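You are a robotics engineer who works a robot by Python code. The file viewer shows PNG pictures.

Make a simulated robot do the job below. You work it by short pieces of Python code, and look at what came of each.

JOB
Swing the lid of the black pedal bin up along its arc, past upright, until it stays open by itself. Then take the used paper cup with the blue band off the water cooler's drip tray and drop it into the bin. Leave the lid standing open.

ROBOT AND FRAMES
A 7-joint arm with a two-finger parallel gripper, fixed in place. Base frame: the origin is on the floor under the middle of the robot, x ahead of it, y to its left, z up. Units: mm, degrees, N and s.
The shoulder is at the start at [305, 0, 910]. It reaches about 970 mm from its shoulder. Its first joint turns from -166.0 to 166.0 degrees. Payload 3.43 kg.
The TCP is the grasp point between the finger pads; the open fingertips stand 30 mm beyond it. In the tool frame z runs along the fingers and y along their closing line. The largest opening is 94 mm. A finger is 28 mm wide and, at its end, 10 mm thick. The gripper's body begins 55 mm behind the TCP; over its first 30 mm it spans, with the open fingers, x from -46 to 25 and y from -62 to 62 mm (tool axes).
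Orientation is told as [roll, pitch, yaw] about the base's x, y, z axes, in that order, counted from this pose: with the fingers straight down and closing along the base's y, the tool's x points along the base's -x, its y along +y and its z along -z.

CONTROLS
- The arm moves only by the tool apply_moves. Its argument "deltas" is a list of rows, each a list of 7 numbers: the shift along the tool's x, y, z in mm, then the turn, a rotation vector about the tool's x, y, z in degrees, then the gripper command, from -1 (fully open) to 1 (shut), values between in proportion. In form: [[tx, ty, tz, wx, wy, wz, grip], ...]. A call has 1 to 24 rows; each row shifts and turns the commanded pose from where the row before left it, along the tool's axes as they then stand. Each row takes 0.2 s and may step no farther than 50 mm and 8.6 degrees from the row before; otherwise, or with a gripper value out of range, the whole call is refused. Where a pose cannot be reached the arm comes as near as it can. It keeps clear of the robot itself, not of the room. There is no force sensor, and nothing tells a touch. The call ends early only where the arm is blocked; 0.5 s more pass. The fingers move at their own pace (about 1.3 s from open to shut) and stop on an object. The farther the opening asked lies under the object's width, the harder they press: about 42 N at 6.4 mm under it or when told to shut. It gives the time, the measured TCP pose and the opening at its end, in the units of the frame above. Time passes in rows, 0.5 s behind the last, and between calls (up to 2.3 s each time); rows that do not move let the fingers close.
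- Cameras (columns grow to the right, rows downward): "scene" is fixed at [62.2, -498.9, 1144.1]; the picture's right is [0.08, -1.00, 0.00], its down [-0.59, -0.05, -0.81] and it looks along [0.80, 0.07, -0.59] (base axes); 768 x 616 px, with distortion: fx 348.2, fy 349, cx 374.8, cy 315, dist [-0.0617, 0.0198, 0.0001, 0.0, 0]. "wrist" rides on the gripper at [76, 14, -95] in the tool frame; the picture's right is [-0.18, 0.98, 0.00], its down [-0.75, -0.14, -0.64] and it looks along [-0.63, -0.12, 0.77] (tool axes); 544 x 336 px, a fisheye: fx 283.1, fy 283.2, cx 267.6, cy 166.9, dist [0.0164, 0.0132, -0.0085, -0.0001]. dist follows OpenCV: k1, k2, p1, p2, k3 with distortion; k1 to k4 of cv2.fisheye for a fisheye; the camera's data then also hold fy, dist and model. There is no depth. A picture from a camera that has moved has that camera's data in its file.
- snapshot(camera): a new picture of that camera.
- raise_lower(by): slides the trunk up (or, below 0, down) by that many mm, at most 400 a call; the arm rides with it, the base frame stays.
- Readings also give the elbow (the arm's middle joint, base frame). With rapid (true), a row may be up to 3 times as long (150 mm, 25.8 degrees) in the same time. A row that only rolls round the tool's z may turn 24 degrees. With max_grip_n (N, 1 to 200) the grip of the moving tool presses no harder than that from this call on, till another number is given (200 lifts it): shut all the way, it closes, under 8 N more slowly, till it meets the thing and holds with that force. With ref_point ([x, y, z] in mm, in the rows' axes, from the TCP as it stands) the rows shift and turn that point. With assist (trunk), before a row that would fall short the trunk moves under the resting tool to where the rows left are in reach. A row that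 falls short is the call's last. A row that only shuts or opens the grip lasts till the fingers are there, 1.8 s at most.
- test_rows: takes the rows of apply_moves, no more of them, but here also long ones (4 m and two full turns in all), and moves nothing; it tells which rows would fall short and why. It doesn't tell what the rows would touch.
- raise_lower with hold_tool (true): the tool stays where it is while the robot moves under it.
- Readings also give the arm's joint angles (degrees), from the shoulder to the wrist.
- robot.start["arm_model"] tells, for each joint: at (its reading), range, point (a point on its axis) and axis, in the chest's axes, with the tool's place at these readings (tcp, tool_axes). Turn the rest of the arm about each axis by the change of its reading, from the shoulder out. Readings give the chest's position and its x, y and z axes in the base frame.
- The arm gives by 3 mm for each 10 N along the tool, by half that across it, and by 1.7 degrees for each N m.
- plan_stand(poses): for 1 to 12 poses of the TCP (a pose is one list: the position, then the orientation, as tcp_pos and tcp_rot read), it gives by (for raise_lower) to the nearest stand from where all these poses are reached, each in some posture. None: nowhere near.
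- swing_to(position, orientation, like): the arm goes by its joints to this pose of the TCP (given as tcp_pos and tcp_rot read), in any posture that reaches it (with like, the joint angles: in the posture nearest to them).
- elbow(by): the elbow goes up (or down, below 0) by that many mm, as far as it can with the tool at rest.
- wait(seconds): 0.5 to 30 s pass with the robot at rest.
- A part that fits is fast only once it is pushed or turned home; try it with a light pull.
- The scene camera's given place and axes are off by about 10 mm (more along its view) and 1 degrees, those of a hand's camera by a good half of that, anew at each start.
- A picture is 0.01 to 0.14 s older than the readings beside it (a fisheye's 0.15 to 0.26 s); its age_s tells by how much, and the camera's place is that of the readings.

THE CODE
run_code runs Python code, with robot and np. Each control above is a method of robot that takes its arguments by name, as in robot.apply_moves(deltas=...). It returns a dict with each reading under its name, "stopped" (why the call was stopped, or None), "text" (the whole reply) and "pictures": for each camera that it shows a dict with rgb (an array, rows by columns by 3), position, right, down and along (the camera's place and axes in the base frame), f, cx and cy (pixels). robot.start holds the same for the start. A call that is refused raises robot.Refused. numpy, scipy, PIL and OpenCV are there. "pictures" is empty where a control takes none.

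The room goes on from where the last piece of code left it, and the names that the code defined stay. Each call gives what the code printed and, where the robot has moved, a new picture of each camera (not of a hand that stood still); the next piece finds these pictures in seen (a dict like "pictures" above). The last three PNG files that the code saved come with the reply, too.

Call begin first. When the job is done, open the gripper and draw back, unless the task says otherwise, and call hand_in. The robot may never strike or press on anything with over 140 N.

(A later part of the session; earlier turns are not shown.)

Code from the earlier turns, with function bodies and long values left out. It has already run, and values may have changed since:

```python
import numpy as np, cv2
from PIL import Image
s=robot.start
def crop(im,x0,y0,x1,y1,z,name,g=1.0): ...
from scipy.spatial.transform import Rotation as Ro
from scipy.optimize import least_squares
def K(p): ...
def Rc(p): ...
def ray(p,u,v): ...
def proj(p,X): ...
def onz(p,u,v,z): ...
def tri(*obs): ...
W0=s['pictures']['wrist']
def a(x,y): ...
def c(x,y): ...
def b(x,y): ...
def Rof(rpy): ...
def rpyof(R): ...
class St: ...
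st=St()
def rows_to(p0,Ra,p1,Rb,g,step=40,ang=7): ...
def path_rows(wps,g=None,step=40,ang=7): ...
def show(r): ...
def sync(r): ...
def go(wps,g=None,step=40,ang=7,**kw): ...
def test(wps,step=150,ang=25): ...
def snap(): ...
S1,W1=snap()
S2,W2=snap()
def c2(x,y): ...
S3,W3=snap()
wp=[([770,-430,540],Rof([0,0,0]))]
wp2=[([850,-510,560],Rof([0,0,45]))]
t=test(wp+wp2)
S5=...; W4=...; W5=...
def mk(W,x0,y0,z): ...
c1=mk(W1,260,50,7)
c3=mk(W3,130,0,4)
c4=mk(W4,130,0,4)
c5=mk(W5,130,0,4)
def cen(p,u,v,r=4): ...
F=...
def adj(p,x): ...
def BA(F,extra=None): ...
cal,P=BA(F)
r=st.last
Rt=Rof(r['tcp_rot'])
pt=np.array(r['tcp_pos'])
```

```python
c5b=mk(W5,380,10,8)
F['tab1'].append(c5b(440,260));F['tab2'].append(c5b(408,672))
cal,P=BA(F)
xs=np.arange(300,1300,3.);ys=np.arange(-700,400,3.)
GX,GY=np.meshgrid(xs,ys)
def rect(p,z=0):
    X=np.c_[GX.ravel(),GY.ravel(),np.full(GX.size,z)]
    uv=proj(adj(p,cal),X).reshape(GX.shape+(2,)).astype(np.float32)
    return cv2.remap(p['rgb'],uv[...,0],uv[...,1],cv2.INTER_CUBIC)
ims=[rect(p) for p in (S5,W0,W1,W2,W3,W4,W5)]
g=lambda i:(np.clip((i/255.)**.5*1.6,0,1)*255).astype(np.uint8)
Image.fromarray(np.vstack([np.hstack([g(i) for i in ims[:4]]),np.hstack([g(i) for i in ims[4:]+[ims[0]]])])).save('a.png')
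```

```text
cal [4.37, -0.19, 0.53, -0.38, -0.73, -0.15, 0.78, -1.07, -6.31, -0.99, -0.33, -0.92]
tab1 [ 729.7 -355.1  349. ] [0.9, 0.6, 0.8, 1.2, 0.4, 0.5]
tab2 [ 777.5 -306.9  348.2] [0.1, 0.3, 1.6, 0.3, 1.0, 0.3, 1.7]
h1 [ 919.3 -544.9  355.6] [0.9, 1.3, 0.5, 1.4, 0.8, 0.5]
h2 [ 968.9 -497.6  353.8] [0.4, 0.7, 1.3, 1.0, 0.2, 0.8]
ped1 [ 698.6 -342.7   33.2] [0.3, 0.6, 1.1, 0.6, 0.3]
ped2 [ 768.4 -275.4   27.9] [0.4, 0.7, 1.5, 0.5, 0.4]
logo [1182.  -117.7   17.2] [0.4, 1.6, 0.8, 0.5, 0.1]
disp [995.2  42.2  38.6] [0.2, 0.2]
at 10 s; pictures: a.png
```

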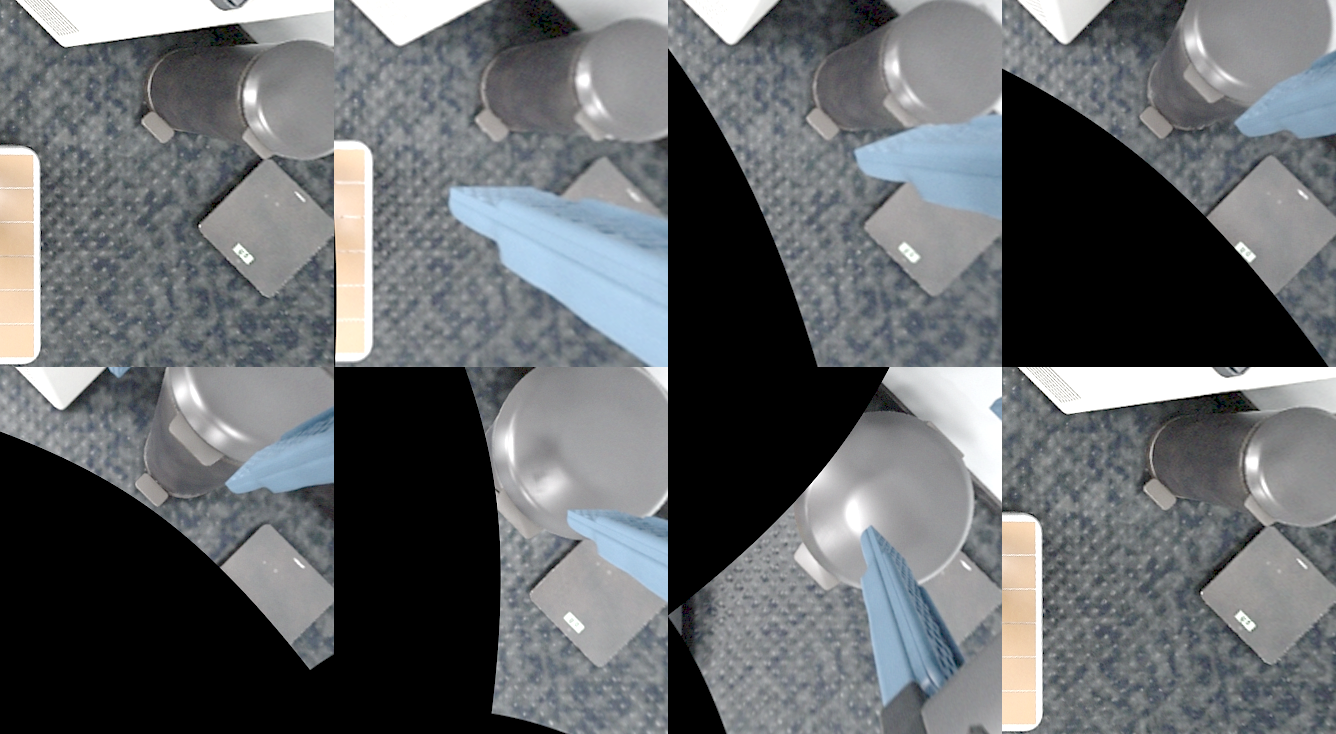

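```python
def hp(i):
    x=np.log(i.astype(np.float32).mean(2)+5); return cv2.GaussianBlur(x,(0,0),1.2)-cv2.GaussianBlur(x,(0,0),8)
def floor_matches(ps):
    ims=[rect(p) for p in ps];H=[hp(i) for i in ims];M=[]
    ok=[(i.astype(float).mean(2)<48)&(i.max(2)>0) for i in ims]
    for j in range(1,len(ps)):
        n=0
        for y in range(30,len(ys)-30,22):
            for x in range(30,len(xs)-30,22):
                if ok[0][y-20:y+21,x-20:x+21].mean()<.97 or ok[j][y-20:y+21,x-20:x+21].mean()<.97: continue
                cc=cv2.matchTemplate(H[j][y-22:y+23,x-22:x+23],H[0][y-15:y+16,x-15:x+16],cv2.TM_CCOEFF_NORMED)
                _,m,_,(u,v)=cv2.minMaxLoc(cc)
                if m<.7 or not(0<u<14 and 0<v<14): continue
                du=.5*(cc[v,u-1]-cc[v,u+1])/(cc[v,u-1]-2*m+cc[v,u+1]);dv=.5*(cc[v-1,u]-cc[v+1,u])/(cc[v-1,u]-2*m+cc[v+1,u])
                X0=[xs[x],ys[y],0];X1=[xs[x]+3*(u+du-7),ys[y]+3*(v+dv-7),0]
                M.append((j,proj(adj(ps[0],cal),X0)[0],proj(adj(ps[j],cal),X1)[0]));n+=1
        print(j,n)
    return M
ps=[S5,W0,W1,W2,W3,W4,W5];M=floor_matches(ps)
def extra(x,P_):
    o=[];Sa=adj(ps[0],x)
    for j in range(1,len(ps)):
        m=[q for q in M if q[0]==j]
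        if not m: continue
        X=np.array([onz(Sa,*q[1],0) for q in m]);o.append(((proj(adj(ps[j],x),X)-np.array([q[2] for q in m]))/1.0).ravel())
    o=np.concatenate(o);extra.rms=o.std();return o
cal,P=BA(F,extra);print(extra.rms)
for cc in (cal,):
  print([proj(adj(W5,cc),pt+Rt@np.array(q))[0] for q in ([14,47,30],[-14,47,30],[14,-47,30],[-14,-47,30])])
```

```text
1 61
2 61
3 26
4 10
5 23
6 21
cal [3.57, 1.63, -2.64, -0.31, -0.73, 0.04, 4.26, -11.8, -6.61, -1.4, -0.42, -0.8]
tab1 [ 729.2 -355.   351.7] [0.8, 0.6, 0.6, 1.5, 0.7, 0.6]
tab2 [ 777.1 -306.9  351. ] [0.3, 0.3, 1.5, 0.4, 0.9, 0.7, 1.9]
h1 [ 919.1 -545.9  357.6] [1.0, 1.3, 0.3, 1.3, 0.7, 0.4]
h2 [ 969.  -498.6  355.7] [0.5, 0.8, 1.2, 0.9, 0.2, 0.9]
ped1 [ 698.3 -342.    34.3] [0.2, 0.5, 1.1, 0.7, 0.7]
ped2 [ 768.7 -274.7   28. ] [0.4, 0.5, 1.5, 0.7, 0.4]
logo [1184.1 -116.9   17.6] [0.5, 1.8, 0.7, 0.7, 0.5]
disp [1007.3   49.    25.2] [0.1, 0.1]
1.1341302520275207
[array([351.7,  86.7]), array([353.2, 133.2]), array([172.1, 117.8]), array([189.9, 158.1])]
at 10 s; pictures: none, as the robot has not moved
```

```python
A=lambda o:(adj(o[0],cal),o[1],o[2])
rim=[c2(415,600),c2(470,730),c2(560,778),c2(800,755),c2(860,700),c2(640,393),c2(520,425),c2(780,402),
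c3(285,740),c3(330,865),c3(700,443),c3(560,463),c3(420,530),c3(840,455),
c4(165,400),c4(215,215),c4(215,605),c4(600,772),c4(800,725),c4(1005,320),c4(880,125),c4(780,65),c4(600,22),c4(450,38),
c5(350,135),c5(420,30),c5(500,600),c5(720,657),c5(870,630),c5(1157,260),c5(1130,130),c5(1130,420),c5(1080,40)]
def res(x): return [np.linalg.norm(onz(*A(o),x[2])[:2]-x[:2])-x[3] for o in rim]
r=least_squares(res,[857,-435,350,120],loss='soft_l1');print(r.x,np.array(res(r.x)))
LC=r.x
# skirting top line
sk=[c2(190,656),c2(410,630),c3(185,762),c3(275,738),c4(0,280),c4(160,357),c4(825,715),c4(950,790),c5(255,0),c5(322,230),c5(412,530),c5(530,888),a(470,52),a(630,198),a(915,437),a(980,490)]
def res(x): return [onz(*A(o),x[2])[:2]@[np.cos(x[0]),np.sin(x[0])]-x[1] for o in sk]
r=least_squares(res,[-.78,1100,80],loss='soft_l1');print(np.degrees(r.x[0]),r.x[1:],np.array(res(r.x)))
nb=np.array([np.cos(r.x[0]),np.sin(r.x[0]),0]);print('hinge',(P['h1']+P['h2'])/2@nb,'centre',LC[:2]@nb[:2],'tab',(P['tab1']+P['tab2'])/2@nb)
```

```text
[ 858.1 -434.1  352.1  126.6] [-1.6 -0.  -1.3  2.7 -1.6 -2.3  2.4  0.2  1.7 -1.2 -0.8  0.1  0.1 -0.1
 -0.2  1.5  5.3 -0.3  1.3  0.5  0.1 -0.4  0.4  1.8 -0.  -0.8  0.7 -0.6
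 -1.7  0.1 -1.1  4.1 -1.1]
-44.909312061171015 [1104.9   88.8] [  0.3   0.8  -0.2 -10.    4.6   1.1  -2.6  -0.4  -1.9  -1.2   0.8   0.7
   2.   -5.   -0.4   1.4]
hinge 1037.3195742081857 centre 914.2382388762475 tab 767.0264892202757
at 10 s; pictures: none, as the robot has not moved
```

```python
hd=-45.0
U=np.array([np.cos(np.radians(hd)),np.sin(np.radians(hd)),0]);Wv=np.array([-U[1],U[0],0]);Z=np.array([0,0,1.])
def uwz(X): X=np.array(X,float);return np.array([X@U,X@Wv,X[2]])
def xyz(u,w,z): return u*U+w*Wv+z*Z
def toolR(h,p):
    h,p=np.radians([h,p]);z=np.array([np.cos(p)*np.cos(h),np.cos(p)*np.sin(h),-np.sin(p)]);x=np.array([np.sin(p)*np.cos(h),np.sin(p)*np.sin(h),np.cos(p)])
    return np.array([x,np.cross(z,x),z]).T
for k in P: print(k,uwz(P[k]))
print(uwz(LC[:3]))
w0=299.;HU,HZ=1037.,352.
TIP=np.array([14,0,30.])
def tippose(u,z,p,w=None):
    R=toolR(hd,p);return xyz(u,w0 if w is None else w,z)-R@TIP,R
def arc(th,r=254,off=-4):
    t=np.radians(th); u=HU-r*np.cos(t)+off*np.sin(t); z=HZ+r*np.sin(t)+off*np.cos(t)
    return tippose(u,z,5+max(0,th-10)*30/85)
pre=[([720,-330,600],Rof([0,0,90])),([660,-250,560],toolR(hd,70)),tippose(700,400,20),tippose(720,335,5)]
test(pre+[tippose(783,335,5)]+[arc(t) for t in range(0,101,20)])
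```

```text
tab1 [766.6 264.6 351.7]
tab2 [766.5 332.5 351. ]
h1 [1035.9  263.8  357.6]
h2 [1037.8  332.6  355.7]
ped1 [735.6 251.9  34.3]
ped2 [737.9 349.3  28. ]
logo [919.9 754.6  17.6]
disp [677.6 746.9  25.2]
[913.8 299.8 352.1]
14 would fall short: row 5, 6, 7, 8, 9, 10, 11, 12, 13 (row 5: joint 5 at its end (1 is at the shoulder); short by 17.0 mm and 5.0 degrees; another posture of the arm reaches the last pose; with assist the robot looks for a place from which the rows are in reach)
at 10 s; pictures: scene, wrist
```

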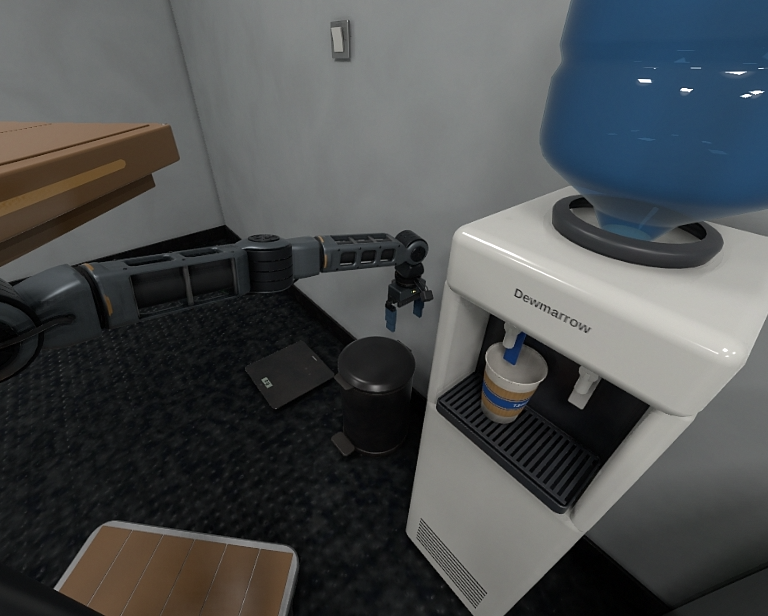

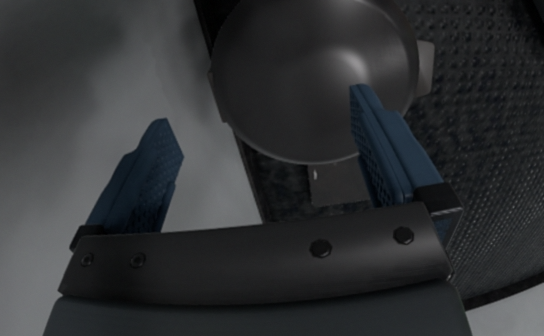

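```python
am=s['arm_model'];q_at=np.array(am['at']);rng=np.array(am['range']);JP=np.array(am['point']);JA=np.array(am['axis']);JA/=np.linalg.norm(JA,axis=1)[:,None]
def fk(q,last=None):
    last=last or st.last
    R=np.eye(3);t=np.zeros(3);pts=[]
    for i in range(7):
        pts.append(R@JP[i]+t)
        Ri=Ro.from_rotvec(JA[i]*np.radians(q[i]-q_at[i])).as_matrix()
        t=t+R@(JP[i]-Ri@JP[i]);R=R@Ri
    C=np.array(last['chest axes']).T;c0=np.array(last['chest position'])
    return C@(R@np.array(am['tcp'])+t)+c0, C@R@np.array(am['tool_axes']).T, np.array(pts)@C.T+c0
def ik(p,R,q0,wq=0.02):
    def res(q):
        a_,b_,_=fk(q);return np.r_[a_-p,300*Ro.from_matrix(R.T@b_).as_rotvec(),wq*(q-q0)]
    r=least_squares(res,np.clip(q0,rng[:,0]+1,rng[:,1]-1),bounds=(rng[:,0],rng[:,1]));return r.x,np.linalg.norm(r.fun[:6])
print(fk(st.last['joint angles'])[0],st.last['tcp_pos'])
pth=[tippose(700,420,20),tippose(720,335,5),tippose(783,335,5)]+[arc(t) for t in range(0,101,20)]
for q0 in ([0,70,90,100,0,-50,120],[0,70,90,100,-30,-50,-100],[0,70,90,100,150,60,-40],[-10,50,60,100,0,-50,0],[70,70,-90,100,0,-50,0]):
    q=np.array(q0,float);print()
    for p,R in pth:
        q,e=ik(p,R,q);print(q,round(e,1),fk(q)[2][3])
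```

```text
[ 848.9 -509.9  565.4] [849.1, -511.3, 562.2]

[-46.3  52.4 137.8 109.9  47.3 -43.5  81.4] 0.0 [533.  200.5 640.5]
[-31.1  44.9 141.   79.9  80.6 -56.2  41.9] 0.0 [543.6 115.3 602.5]
[-21.5  44.  132.   71.6  78.9 -52.5  38.9] 0.0 [558.9  69.4 601. ]
[-23.   45.1 132.2  74.8  77.5 -52.   41.3] 0.0 [562.5  78.  606.1]
[-25.5  55.3 131.2  94.   58.9 -50.8  58. ] 0.0 [603.9 110.4 658.5]
[-19.3  68.5 126.1 103.8  33.5 -51.7  68.4] 0.0 [661.8  91.8 739.8]
[-10.5  80.9 121.1 101.4  10.9 -47.6  72.1] 0.0 [699.7  39.8 825.1]
[  0.5  90.4 121.6  87.6 -10.4 -36.2  76. ] 0.0 [708.4 -35.9 891.7]
[ 18.1  96.4 137.3  61.7 -41.7 -16.7  85.8] 0.0 [ 681.  -150.   925.7]

[ -20.4  -22.8   31.2  109.9  -46.7  -40.8 -115.1] 0.0 [195.1 -61.9 524.9]
[-46.7 -20.8  45.   79.9 -92.8 -44.6 -60. ] 0.0 [ 245.2 -103.5  522.8]
[-65.3 -17.4  68.5  71.6 -95.8 -38.9 -57.3] 0.0 [ 293.9 -111.5  520.5]
[-62.2 -17.8  66.2  74.8 -93.2 -38.2 -60.8] 0.0 [ 286.8 -111.6  520.8]
[-61.5 -25.6  63.5  94.  -62.6 -41.9 -88.3] 0.0 [ 260.9 -154.9  538.2]
[ -75.5  -36.6   74.8  103.8  -33.4  -53.3 -105. ] 0.0 [ 284.1 -233.4  579.7]
[ -88.6  -48.6   86.9  101.4  -11.3  -59.8 -110.8] 0.0 [ 337.3 -300.9  641.1]
[ -99.7  -59.3   95.2   87.6    7.3  -57.9 -115.6] 0.0 [ 402.3 -335.9  706.2]
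[-112.6  -67.3  100.6   61.7   24.9  -49.1 -126.2] 0.0 [ 485.3 -330.3  760.6]

[-104.2   22.6  147.   109.4  164.    20.2    3.7] 7.9 [295.5 126.8 524.8]
[-89.9  17.1 139.6  79.9 164.  -17.9   3.8] 0.0 [331.1  90.3 515.3]
[-60.2  12.4 110.6  71.6 164.  -17.4   3.2] 0.0 [373.5  45.6 512.7]
[-64.2  12.7 114.2  74.8 163.1 -15.1   4.3] 0.0 [369.5  51.1 512.7]
[-78.4  12.2 122.7  94.  164.    5.9   5.8] 0.0 [350.7  57.1 511. ]
[-42.5   5.9  80.7 103.8 164.   30.7  10.1] 0.1 [366.7   4.3 509.1]
[ 78.   21.4 -55.9 101.1 164.   52.8  34.6] 7.3 [ 372.  -156.7  542.2]
[ -1.8  44.5  63.7  87.6 164.   50.7 -27.8] 0.3 [601.5 -25.1 634.2]
[ 12.5  57.9  59.3  61.7 151.6  47.1 -23.6] 0.0 [ 642.1 -108.2  712.2]

[-23.8  67.7 147.  109.9  44.9 -63.6  57.8] 0.0 [643.9 126.4 725.8]
[-20.   50.9 147.   79.9  69.8 -67.2  38.6] 0.0 [587.4  80.5 629.8]
[-12.5  50.4 139.8  71.6  67.5 -62.4  35.4] 0.0 [595.5  39.2 629.3]
[-13.6  51.8 139.9  74.8  66.6 -62.4  37.4] 0.0 [601.4  46.5 636.7]
[-16.7  63.  138.   94.   53.4 -60.8  49.9] 0.0 [644.3  74.9 700.2]
[-13.2  75.6 132.5 103.8  32.7 -57.3  57.9] 0.0 [685.8  59.9 783.2]
[ -6.2  87.2 127.8 101.4  12.2 -49.3  61. ] 0.0 [707.9  13.1 865.2]
[  4.1  95.5 129.1  87.6  -7.3 -35.2  64.2] 0.0 [705.9 -58.3 923.3]
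[ 22.1  99.5 147.   61.7 -33.7 -13.2  68.5] 0.0 [ 670.8 -170.8  943.4]

[  78.4   67.7 -147.   109.9  -25.1  -90.7  -50. ] 0.0 [ 398.9 -348.   725.9]
[  75.9   50.9 -147.    79.9  -43.3  -89.3  -41.1] 0.0 [ 397.5 -277.5  629.9]
[  71.9   52.1 -142.2   71.6  -41.   -81.7  -38.3] 0.0 [ 421.  -276.   637.2]
[  72.9   53.6 -142.3   74.8  -40.6  -82.6  -39.8] 0.0 [ 418.4 -284.9  645.5]
[  77.3   65.  -140.1   94.   -33.4  -83.4  -48.8] 0.0 [ 407.2 -337.8  711.7]
[  78.8   76.4 -133.3  103.8  -18.9  -76.9  -55.6] 0.0 [ 408.5 -371.6  788.1]
[  77.2   85.8 -126.4  101.4   -1.8  -65.2  -61.2] 0.0 [ 425.  -382.6  856.9]
[  72.    91.8 -123.5   87.6   16.4  -49.7  -69.7] 0.0 [ 461.5 -372.8  900.2]
[  62.2   91.3 -124.7   61.7   42.7  -33.2  -91.3] 0.0 [ 522.3 -341.1  896.2]
at 10 s; pictures: none, as the robot has not moved
```

```python
r=go([([680,-290,620],Rof([0,0,30]))])
qa=np.array(r['joint angles']);pT,RT=tippose(740,520,30)
qb,e=ik(pT,RT,np.array([-25,70,120,110,40,-45,70.]));print(qb,e,pT)
for t in np.linspace(0,1,9):
    p,R,J=fk(qa+(qb-qa)*t);print(uwz(p),R[:,2].round(2).tolist(),J[3],J[5])
```

```text
t 13.2 tcp [680.5, -288.7, 621.8] [0.0, -0.1, 29.8] open 94.1 q [-16.1, 74.4, 90.5, 114.4, 104.7, 96.0, 52.5] elbow [691.7, 70.2, 802.0] trunk [-25.0, 465.0] stopped None
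 err [0.5 1.3 1.8] [ 0.  -0.1  0.2]
[-25.5  77.4 131.5 123.3  15.2 -57.8  77.8] 0.004786826611497258 [ 711.4 -288.5  522.9]
[683.8 278.1 623.3] [0.0, -0.0, -1.0] [689.1  71.3 800.8] [ 679.4 -286.8  828.3]
[667.3 208.  606. ] [-0.25, -0.22, -0.94] [687.3  79.3 800. ] [ 670.1 -279.5  799.3]
[654.9 148.8 610.2] [-0.45, -0.43, -0.78] [685.3  87.5 799.3] [ 660.2 -269.7  770.8]
[656.7 109.6 626.3] [-0.53, -0.63, -0.57] [683.1  96.1 798.6] [ 649.7 -257.3  743.1]
[675.1  96.8 640.6] [-0.45, -0.81, -0.37] [680.6 104.8 797.9] [ 638.5 -242.5  716.4]
[703.7 112.9 639.7] [-0.24, -0.94, -0.25] [677.8 113.8 797.4] [ 626.5 -225.5  691.1]
[728.6 156.3 616.6] [0.06, -0.97, -0.25] [674.8 123.  796.9] [ 613.8 -206.4  667.3]
[733.8 221.4 573.8] [0.37, -0.86, -0.35] [671.5 132.4 796.7] [ 600.2 -185.5  645.3]
[707.  299.  522.9] [0.61, -0.61, -0.5] [667.9 141.9 796.6] [ 585.8 -163.   625.4]
at 13 s; pictures: scene, wrist
```

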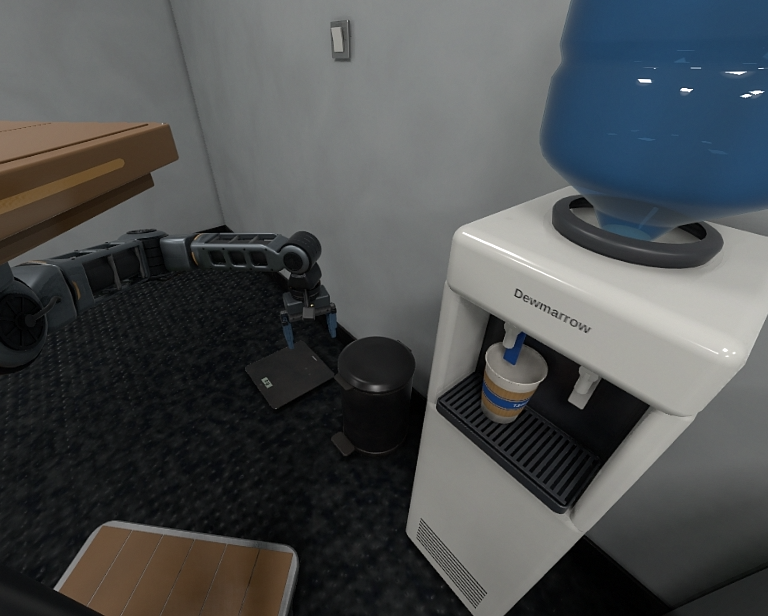

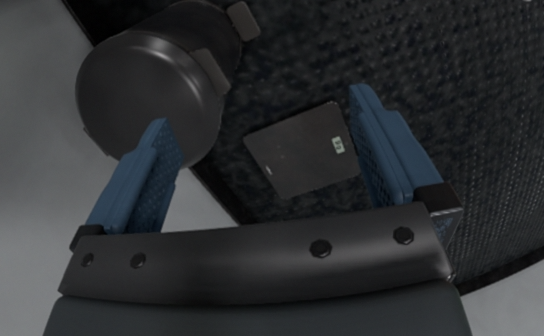

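```python
S6,W6=snap()
def grip(g,**kw):
    st.g=g;r=robot.apply_moves(deltas=[[0,0,0,0,0,0,g]],**kw);st.last=r;show(r);return r
grip(1)
r=robot.swing_to(position=pT.tolist(),orientation=rpyof(RT).tolist(),like=qb.tolist());show(r);st.last=r;st.p,st.R=pT,RT
print(pT,rpyof(RT))
test([tippose(700,420,20),tippose(720,335,5),tippose(783,335,5)]+[arc(t) for t in range(0,101,20)])
```

```text
t 14.9 tcp [680.6, -289.1, 622.3] [0.0, -0.1, 29.8] open 0.0 q [-16.0, 74.5, 90.5, 114.4, 104.6, 96.0, 52.4] elbow [689.0, 71.2, 805.4] trunk [-25.0, 465.0] stopped None
t 19.2 tcp [711.8, -286.9, 524.1] [-0.1, 60.1, 134.9] open 0.0 q [-26.1, 77.4, 131.3, 123.7, 15.3, -57.9, 78.4] elbow [662.5, 142.8, 795.9] trunk [-25.0, 465.0] stopped None
[ 711.4 -288.5  522.9] [  0.  60. 135.]
9 every row is in reach
at 19 s; pictures: scene, wrist
```

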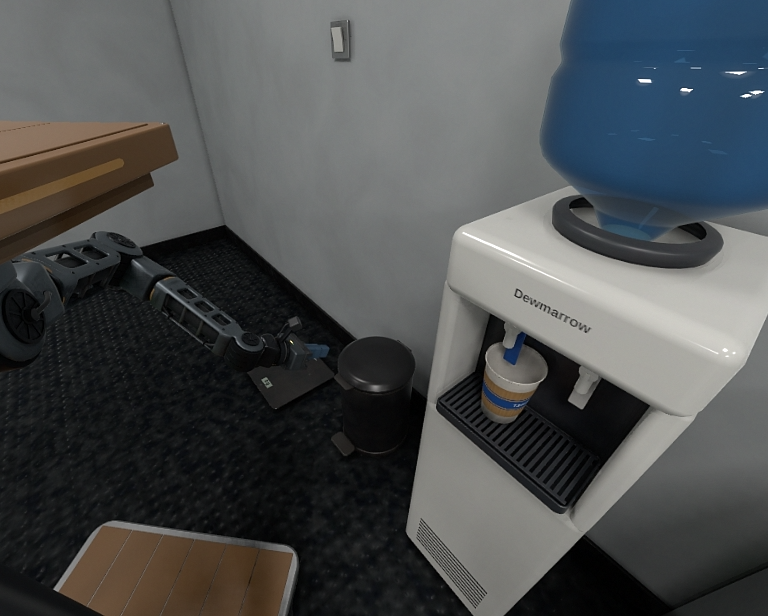

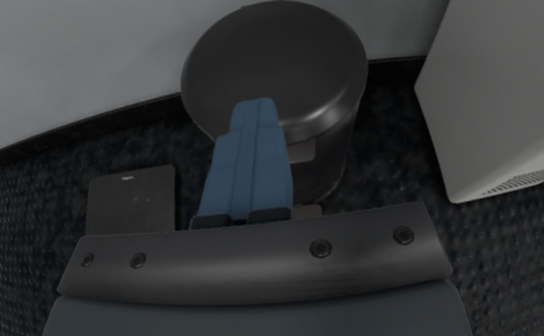

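```python
S7,W7=snap()
r=go([tippose(700,420,20),tippose(720,330,5)])
S8,W8=snap()
def overlay(p,pts,name,box=None,z=3,g=.6):
    im=p['rgb'];x0,y0,x1,y1=box or (0,0,im.shape[1],im.shape[0])
    i=cv2.resize(((im[y0:y1,x0:x1]/255.)**g*255).astype(np.uint8),None,fx=z,fy=z,interpolation=cv2.INTER_CUBIC)
    if len(pts):
      for u,v in proj(adj(p,cal),np.array(pts)): cv2.circle(i,(int((u-x0+.5)*z),int((v-y0+.5)*z)),2,(255,0,0),-1)
    Image.fromarray(i).save(name)
circ=[np.r_[LC[:2]+LC[3]*np.array([np.cos(t),np.sin(t)]),LC[2]] for t in np.linspace(0,2*np.pi,36)]
overlay(W8,circ+[P['tab1'],P['tab2']],'a.png',(100,0,440,220),4)
```

```text
t 20.9 tcp [696.9, -276.8, 319.4] [0.5, 85.3, 135.4] open 0.0 q [-29.0, 45.4, 141.9, 78.8, 79.7, -58.3, 40.7] elbow [549.0, 109.4, 602.8] trunk [-25.0, 465.0] stopped None
 err [-1.6 -1.1  0.7] [-0.1  0.3 -0. ]
at 21 s; pictures: scene, wrist, a.png
```

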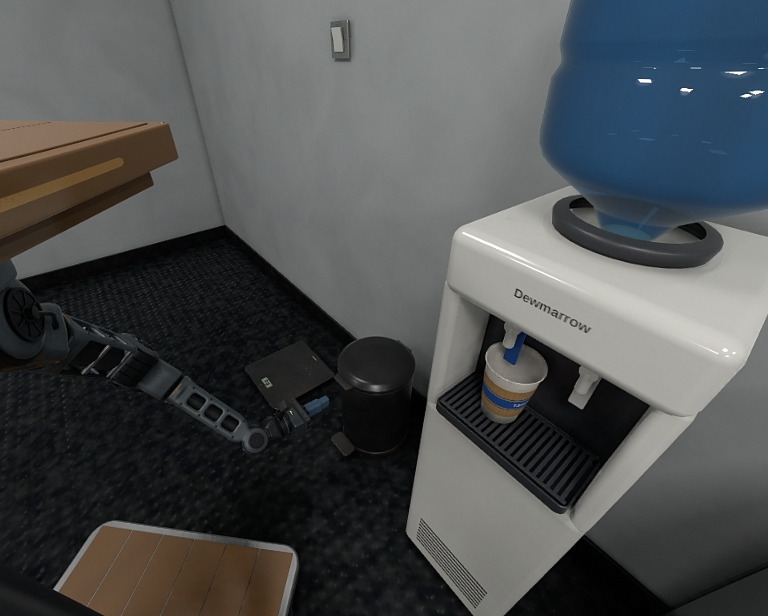

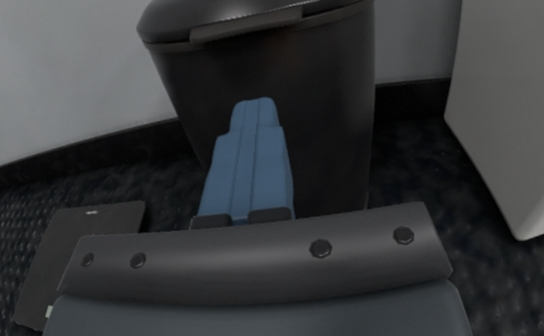

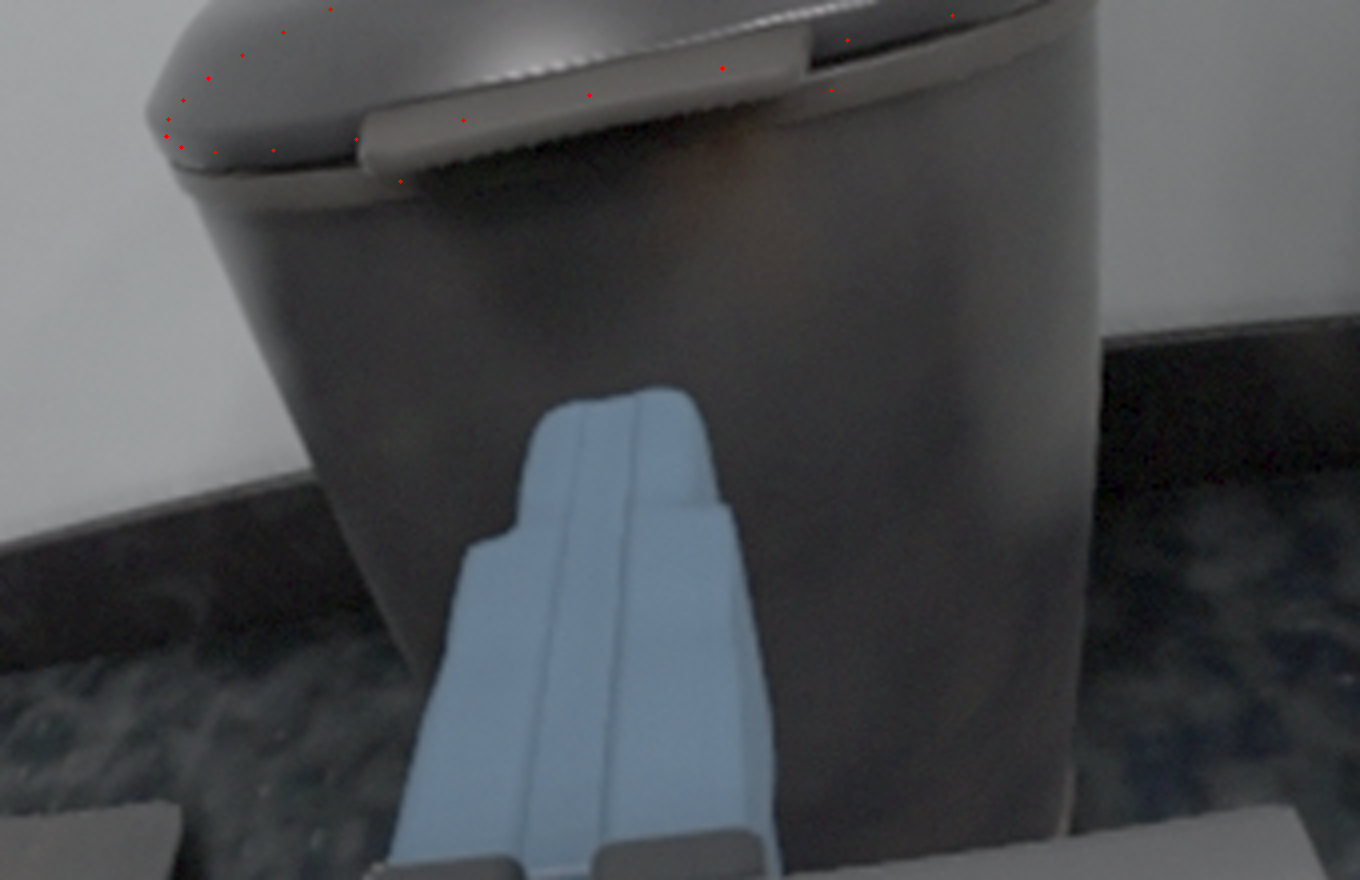

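```python
r=go([tippose(765,333,5)],step=15)
S9,W9=snap()
overlay(W9,circ+[P['tab1'],P['tab2']],'a.png',(100,0,440,220),4)
```

```text
t 22.1 tcp [729.9, -307.7, 320.9] [0.1, 85.0, 135.0] open 0.0 q [-23.3, 44.8, 135.5, 73.9, 78.3, -54.9, 39.3] elbow [557.9, 78.5, 604.9] trunk [-25.0, 465.0] stopped None
 err [-0.5 -0.2 -0.8] [-0.1 -0.  -0. ]
at 22 s; pictures: scene, wrist, a.png
```

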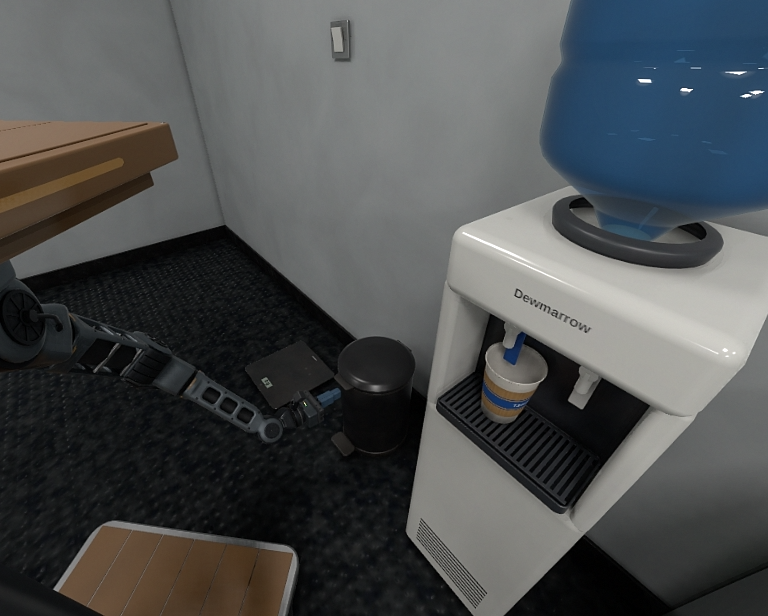

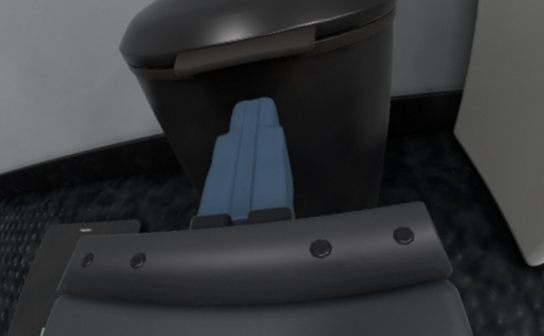

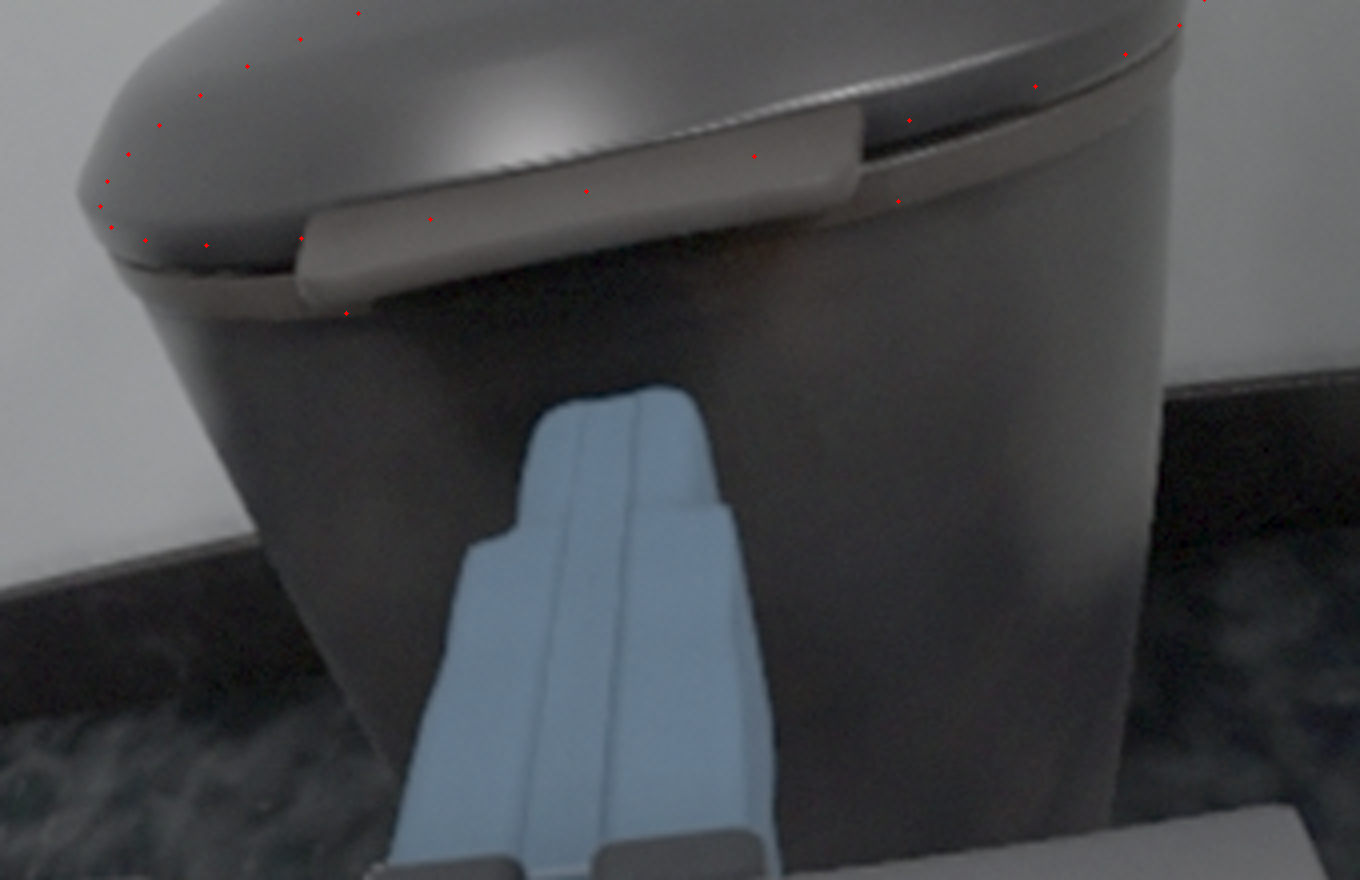

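```python
c8=mk(W8,100,0,4);c9=mk(W9,100,0,4)
for o in [(c8(362,155),c9(298,275)),(c8(808,62),c9(858,168)),(c8(366,112),c9(305,215)),(c8(810,25),c9(863,105))]:
    X,e=tri(*[A(q) for q in o]);print(uwz(X),e)
r=go([tippose(781,334,5)],step=8)
r=go([arc(t,r=256,off=0) for t in (0,3,6,9,12,15)],step=10)
S10,W10=snap()
overlay(W10,[],'a.png',(100,0,440,220),3)
overlay(S10,[],'b.png',(280,280,440,470),5)
```

```text
[772.3 339.  355.3] [0.1, 0.1]
[768.7 267.9 355.9] [0.7, 0.7]
[781.6 338.9 360. ] [0.1, 0.1]
[788.7 264.6 357. ] [0.2, 0.2]
t 23.2 tcp [740.9, -316.8, 321.3] [0.0, 85.0, 135.0] open 0.0 q [-21.0, 44.7, 133.2, 71.7, 78.0, -53.9, 38.5] elbow [561.2, 65.7, 606.8] trunk [-25.0, 465.0] stopped None
 err [-0.8  2.  -1.4] [-0.  0.  0.]
t 26.0 tcp [747.0, -324.1, 408.9] [2.7, 83.0, 137.7] open 0.0 q [-27.3, 52.2, 131.6, 91.1, 65.0, -50.1, 54.8] elbow [588.3, 110.8, 643.8] trunk [-25.0, 465.0] stopped None
 err [-0.6  0.7  1. ] [-0.  -0.2 -0.3]
at 26 s; pictures: scene, wrist, a.png, b.png
```

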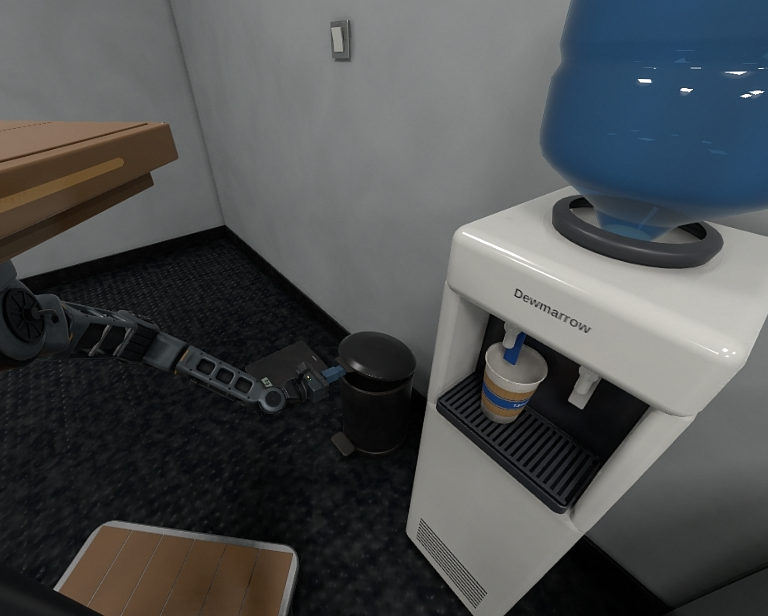

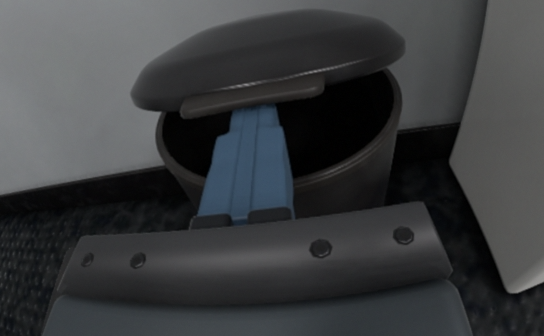

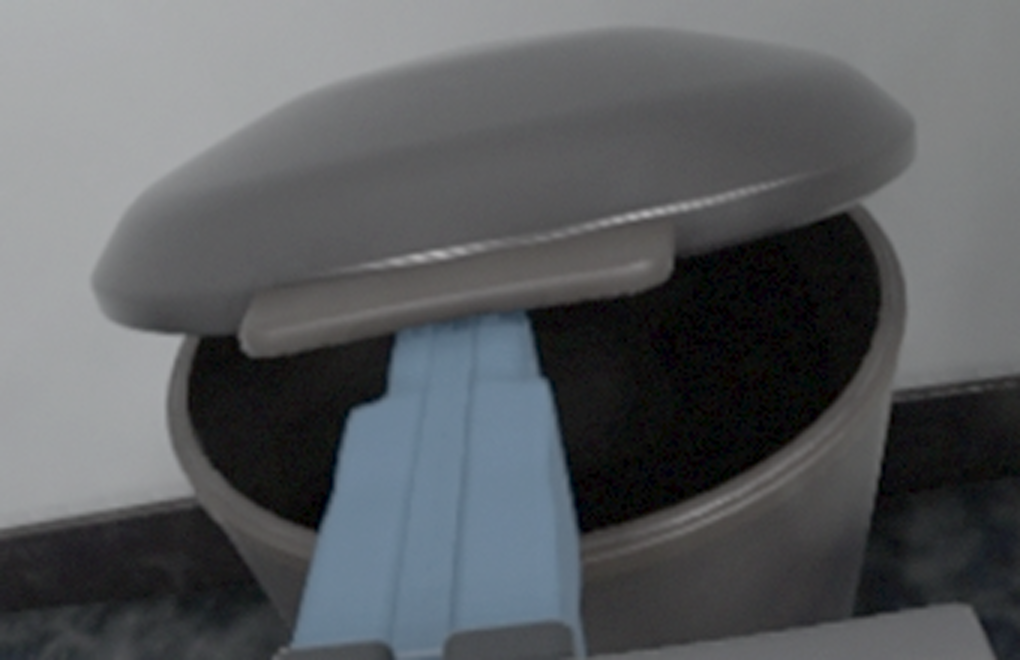

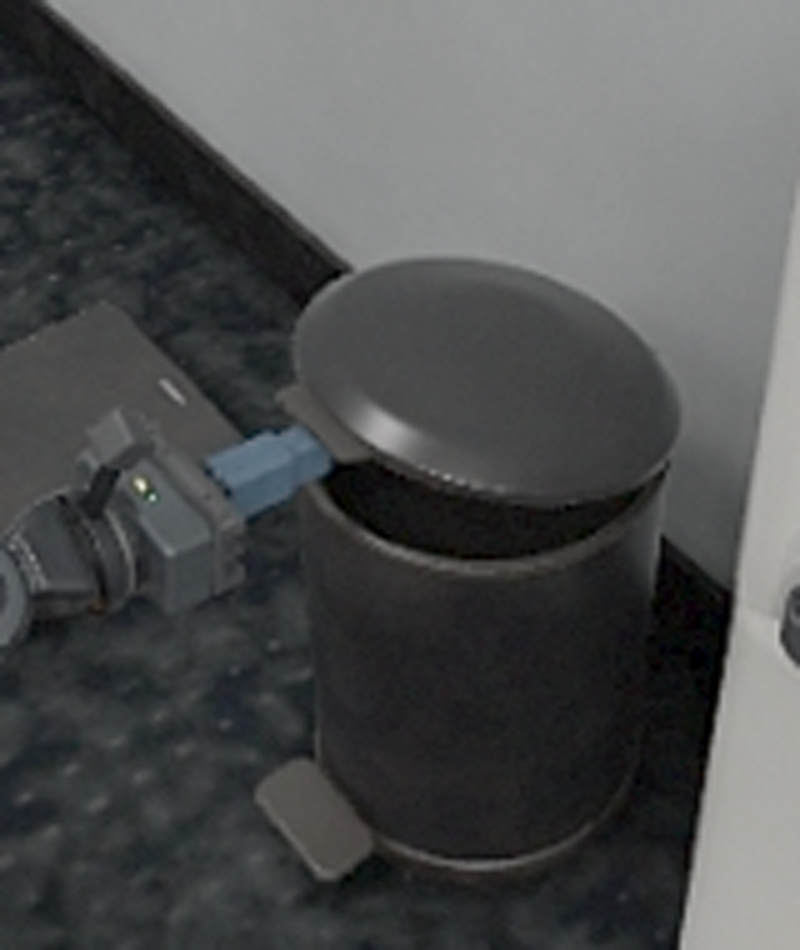

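```python
r=go([arc(t,r=max(252,256-(t-15)*.4),off=0) for t in np.arange(17.5,45.1,2.5)],step=15)
S11,W11=snap()
overlay(W11,[],'a.png',(100,0,440,220),3)
overlay(S11,[],'b.png',(280,280,440,470),5)
```

```text
t 28.8 tcp [795.5, -373.2, 525.7] [-0.1, 72.7, 135.0] open 0.0 q [-19.4, 68.2, 121.2, 104.0, 27.0, -49.1, 75.4] elbow [661.4, 92.6, 744.3] trunk [-25.0, 465.0] stopped None
 err [ 0.  -0.6 -0.1] [ 0.1  0.1 -0. ]
at 29 s; pictures: scene, wrist, a.png, b.png
```

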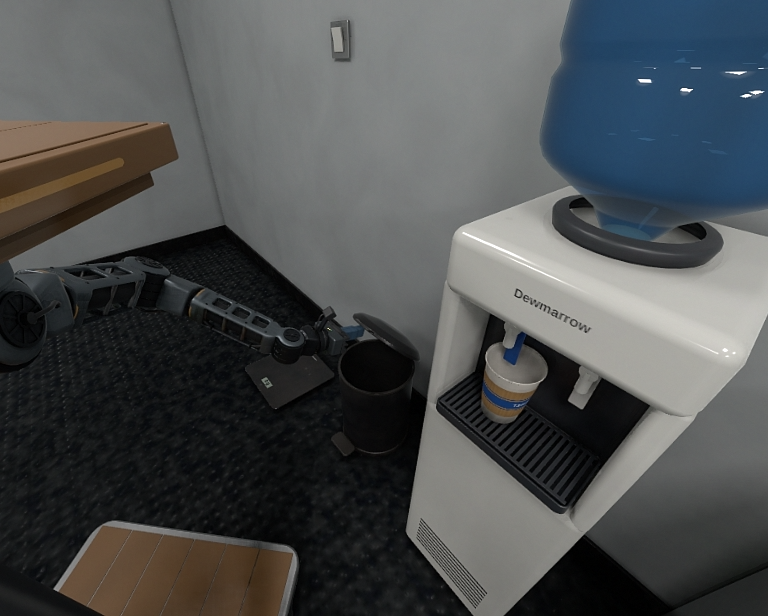

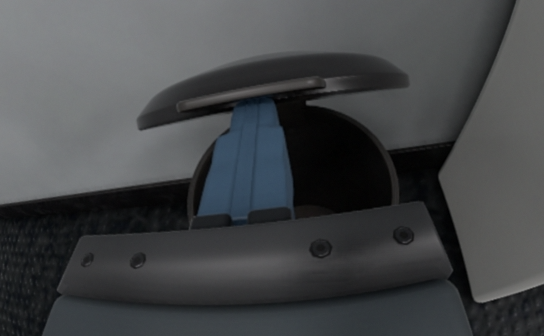

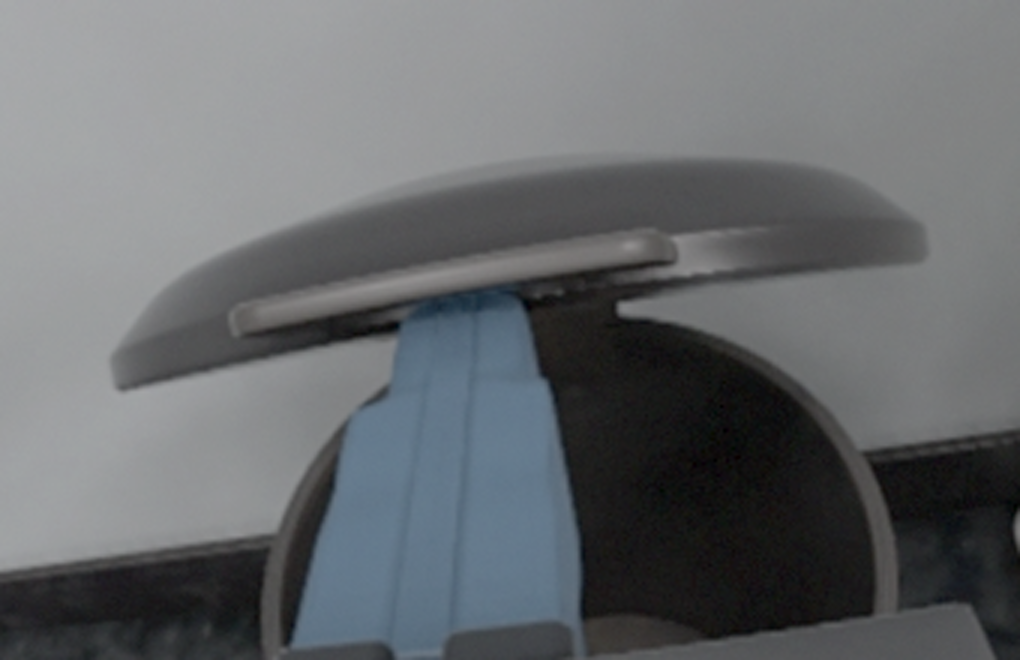

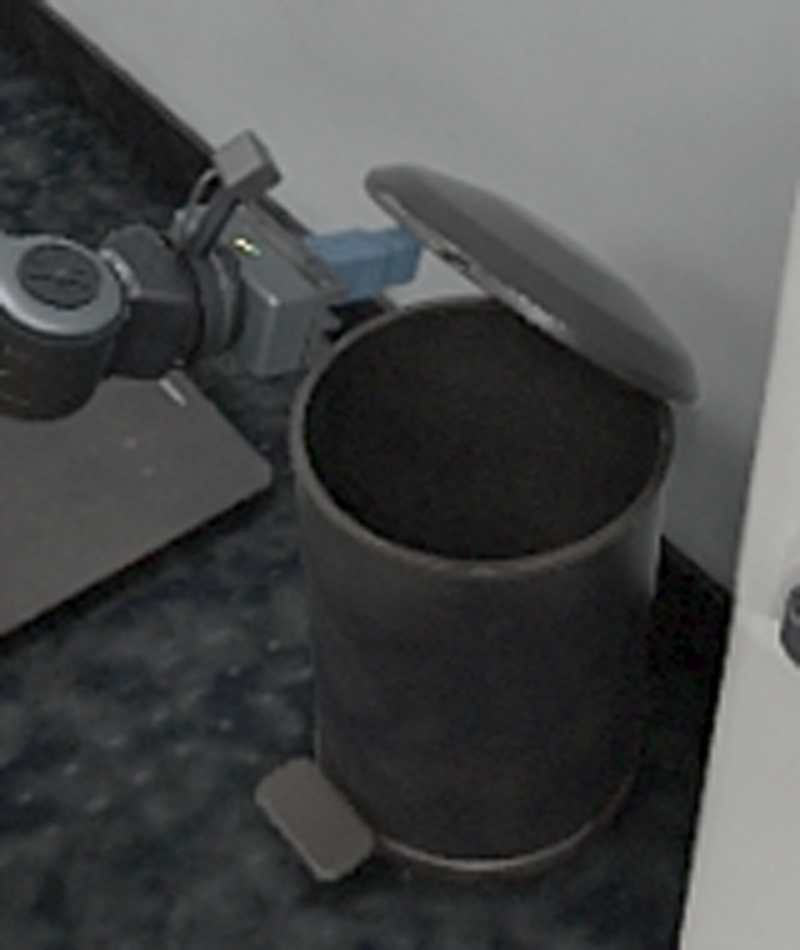

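```python
r=go([arc(t,r=252,off=0) for t in np.arange(47.5,80.1,2.5)],step=15)
S12,W12=snap()
overlay(W12,[],'a.png',(100,0,440,220),3)
overlay(S12,[],'b.png',(300,270,460,470),5)
```

```text
t 32.6 tcp [892.0, -467.6, 603.5] [0.2, 60.4, 135.3] open 0.0 q [-1.2, 86.8, 116.8, 86.8, -12.1, -36.8, 83.5] elbow [708.0, -23.6, 868.1] trunk [-25.0, 465.0] stopped None
 err [ 1.6 -0.   0.6] [ 0.1  0.1 -0.1]
at 33 s; pictures: scene, wrist, a.png, b.png
```

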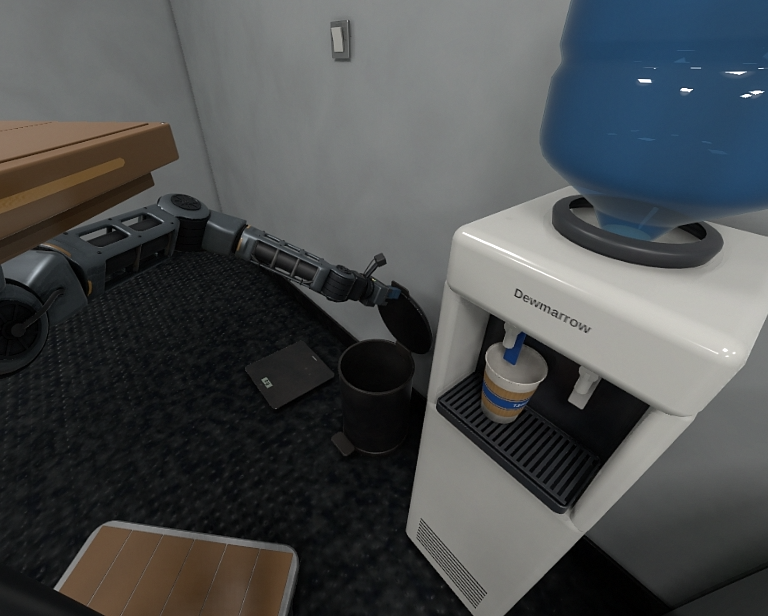

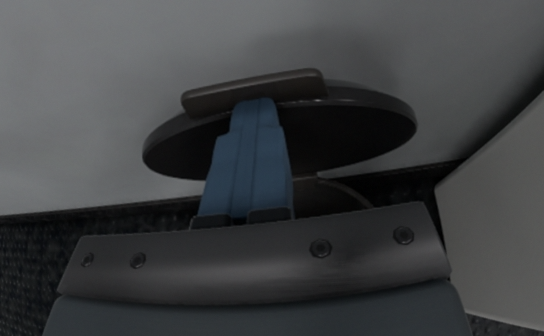

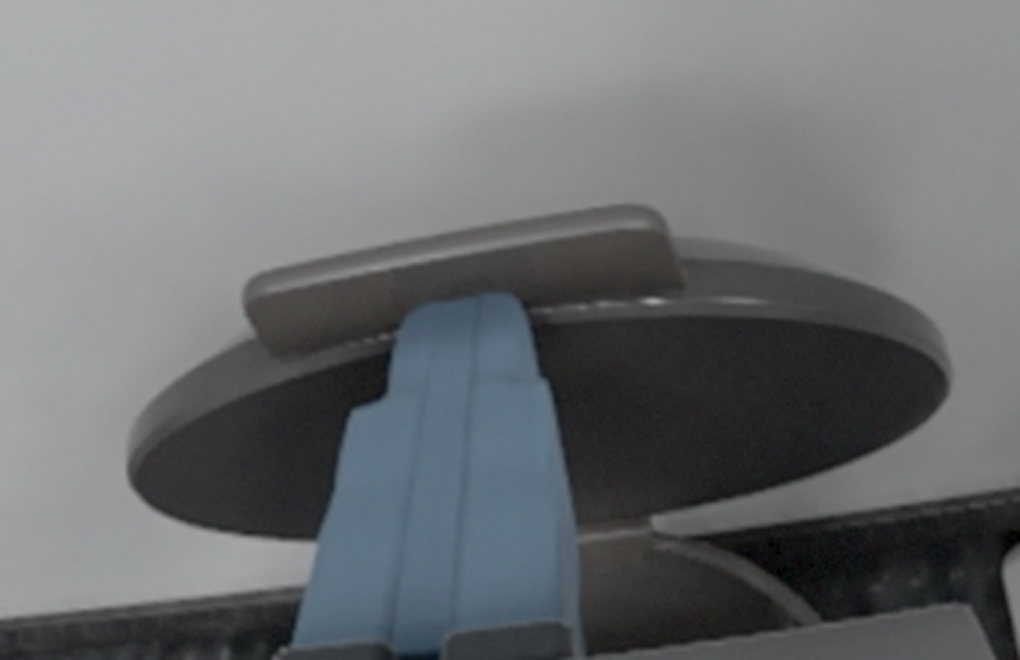

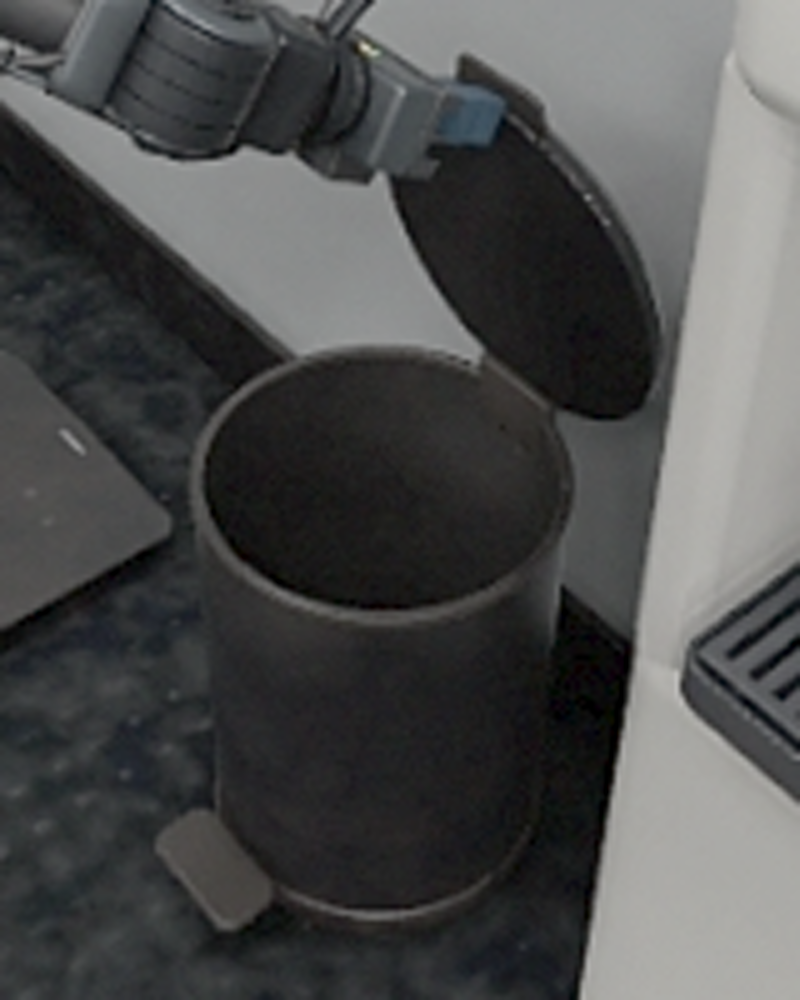

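```python
r=go([arc(t,r=252,off=0) for t in np.arange(81,93.1,1)],step=15)
S13,W13=snap()
overlay(W13,[],'a.png',(100,0,440,220),3)
overlay(S13,[],'b.png',(300,270,460,470),5)
```

```text
t 35.5 tcp [930.2, -508.1, 607.9] [0.3, 55.9, 135.2] open 0.0 q [8.5, 91.2, 122.2, 71.7, -29.4, -27.0, 89.8] elbow [699.6, -91.3, 899.0] trunk [-25.0, 465.0] stopped None
 err [-0.7 -0.  -1.1] [-0.1  0.2 -0.1]
at 36 s; pictures: scene, wrist, a.png, b.png
```

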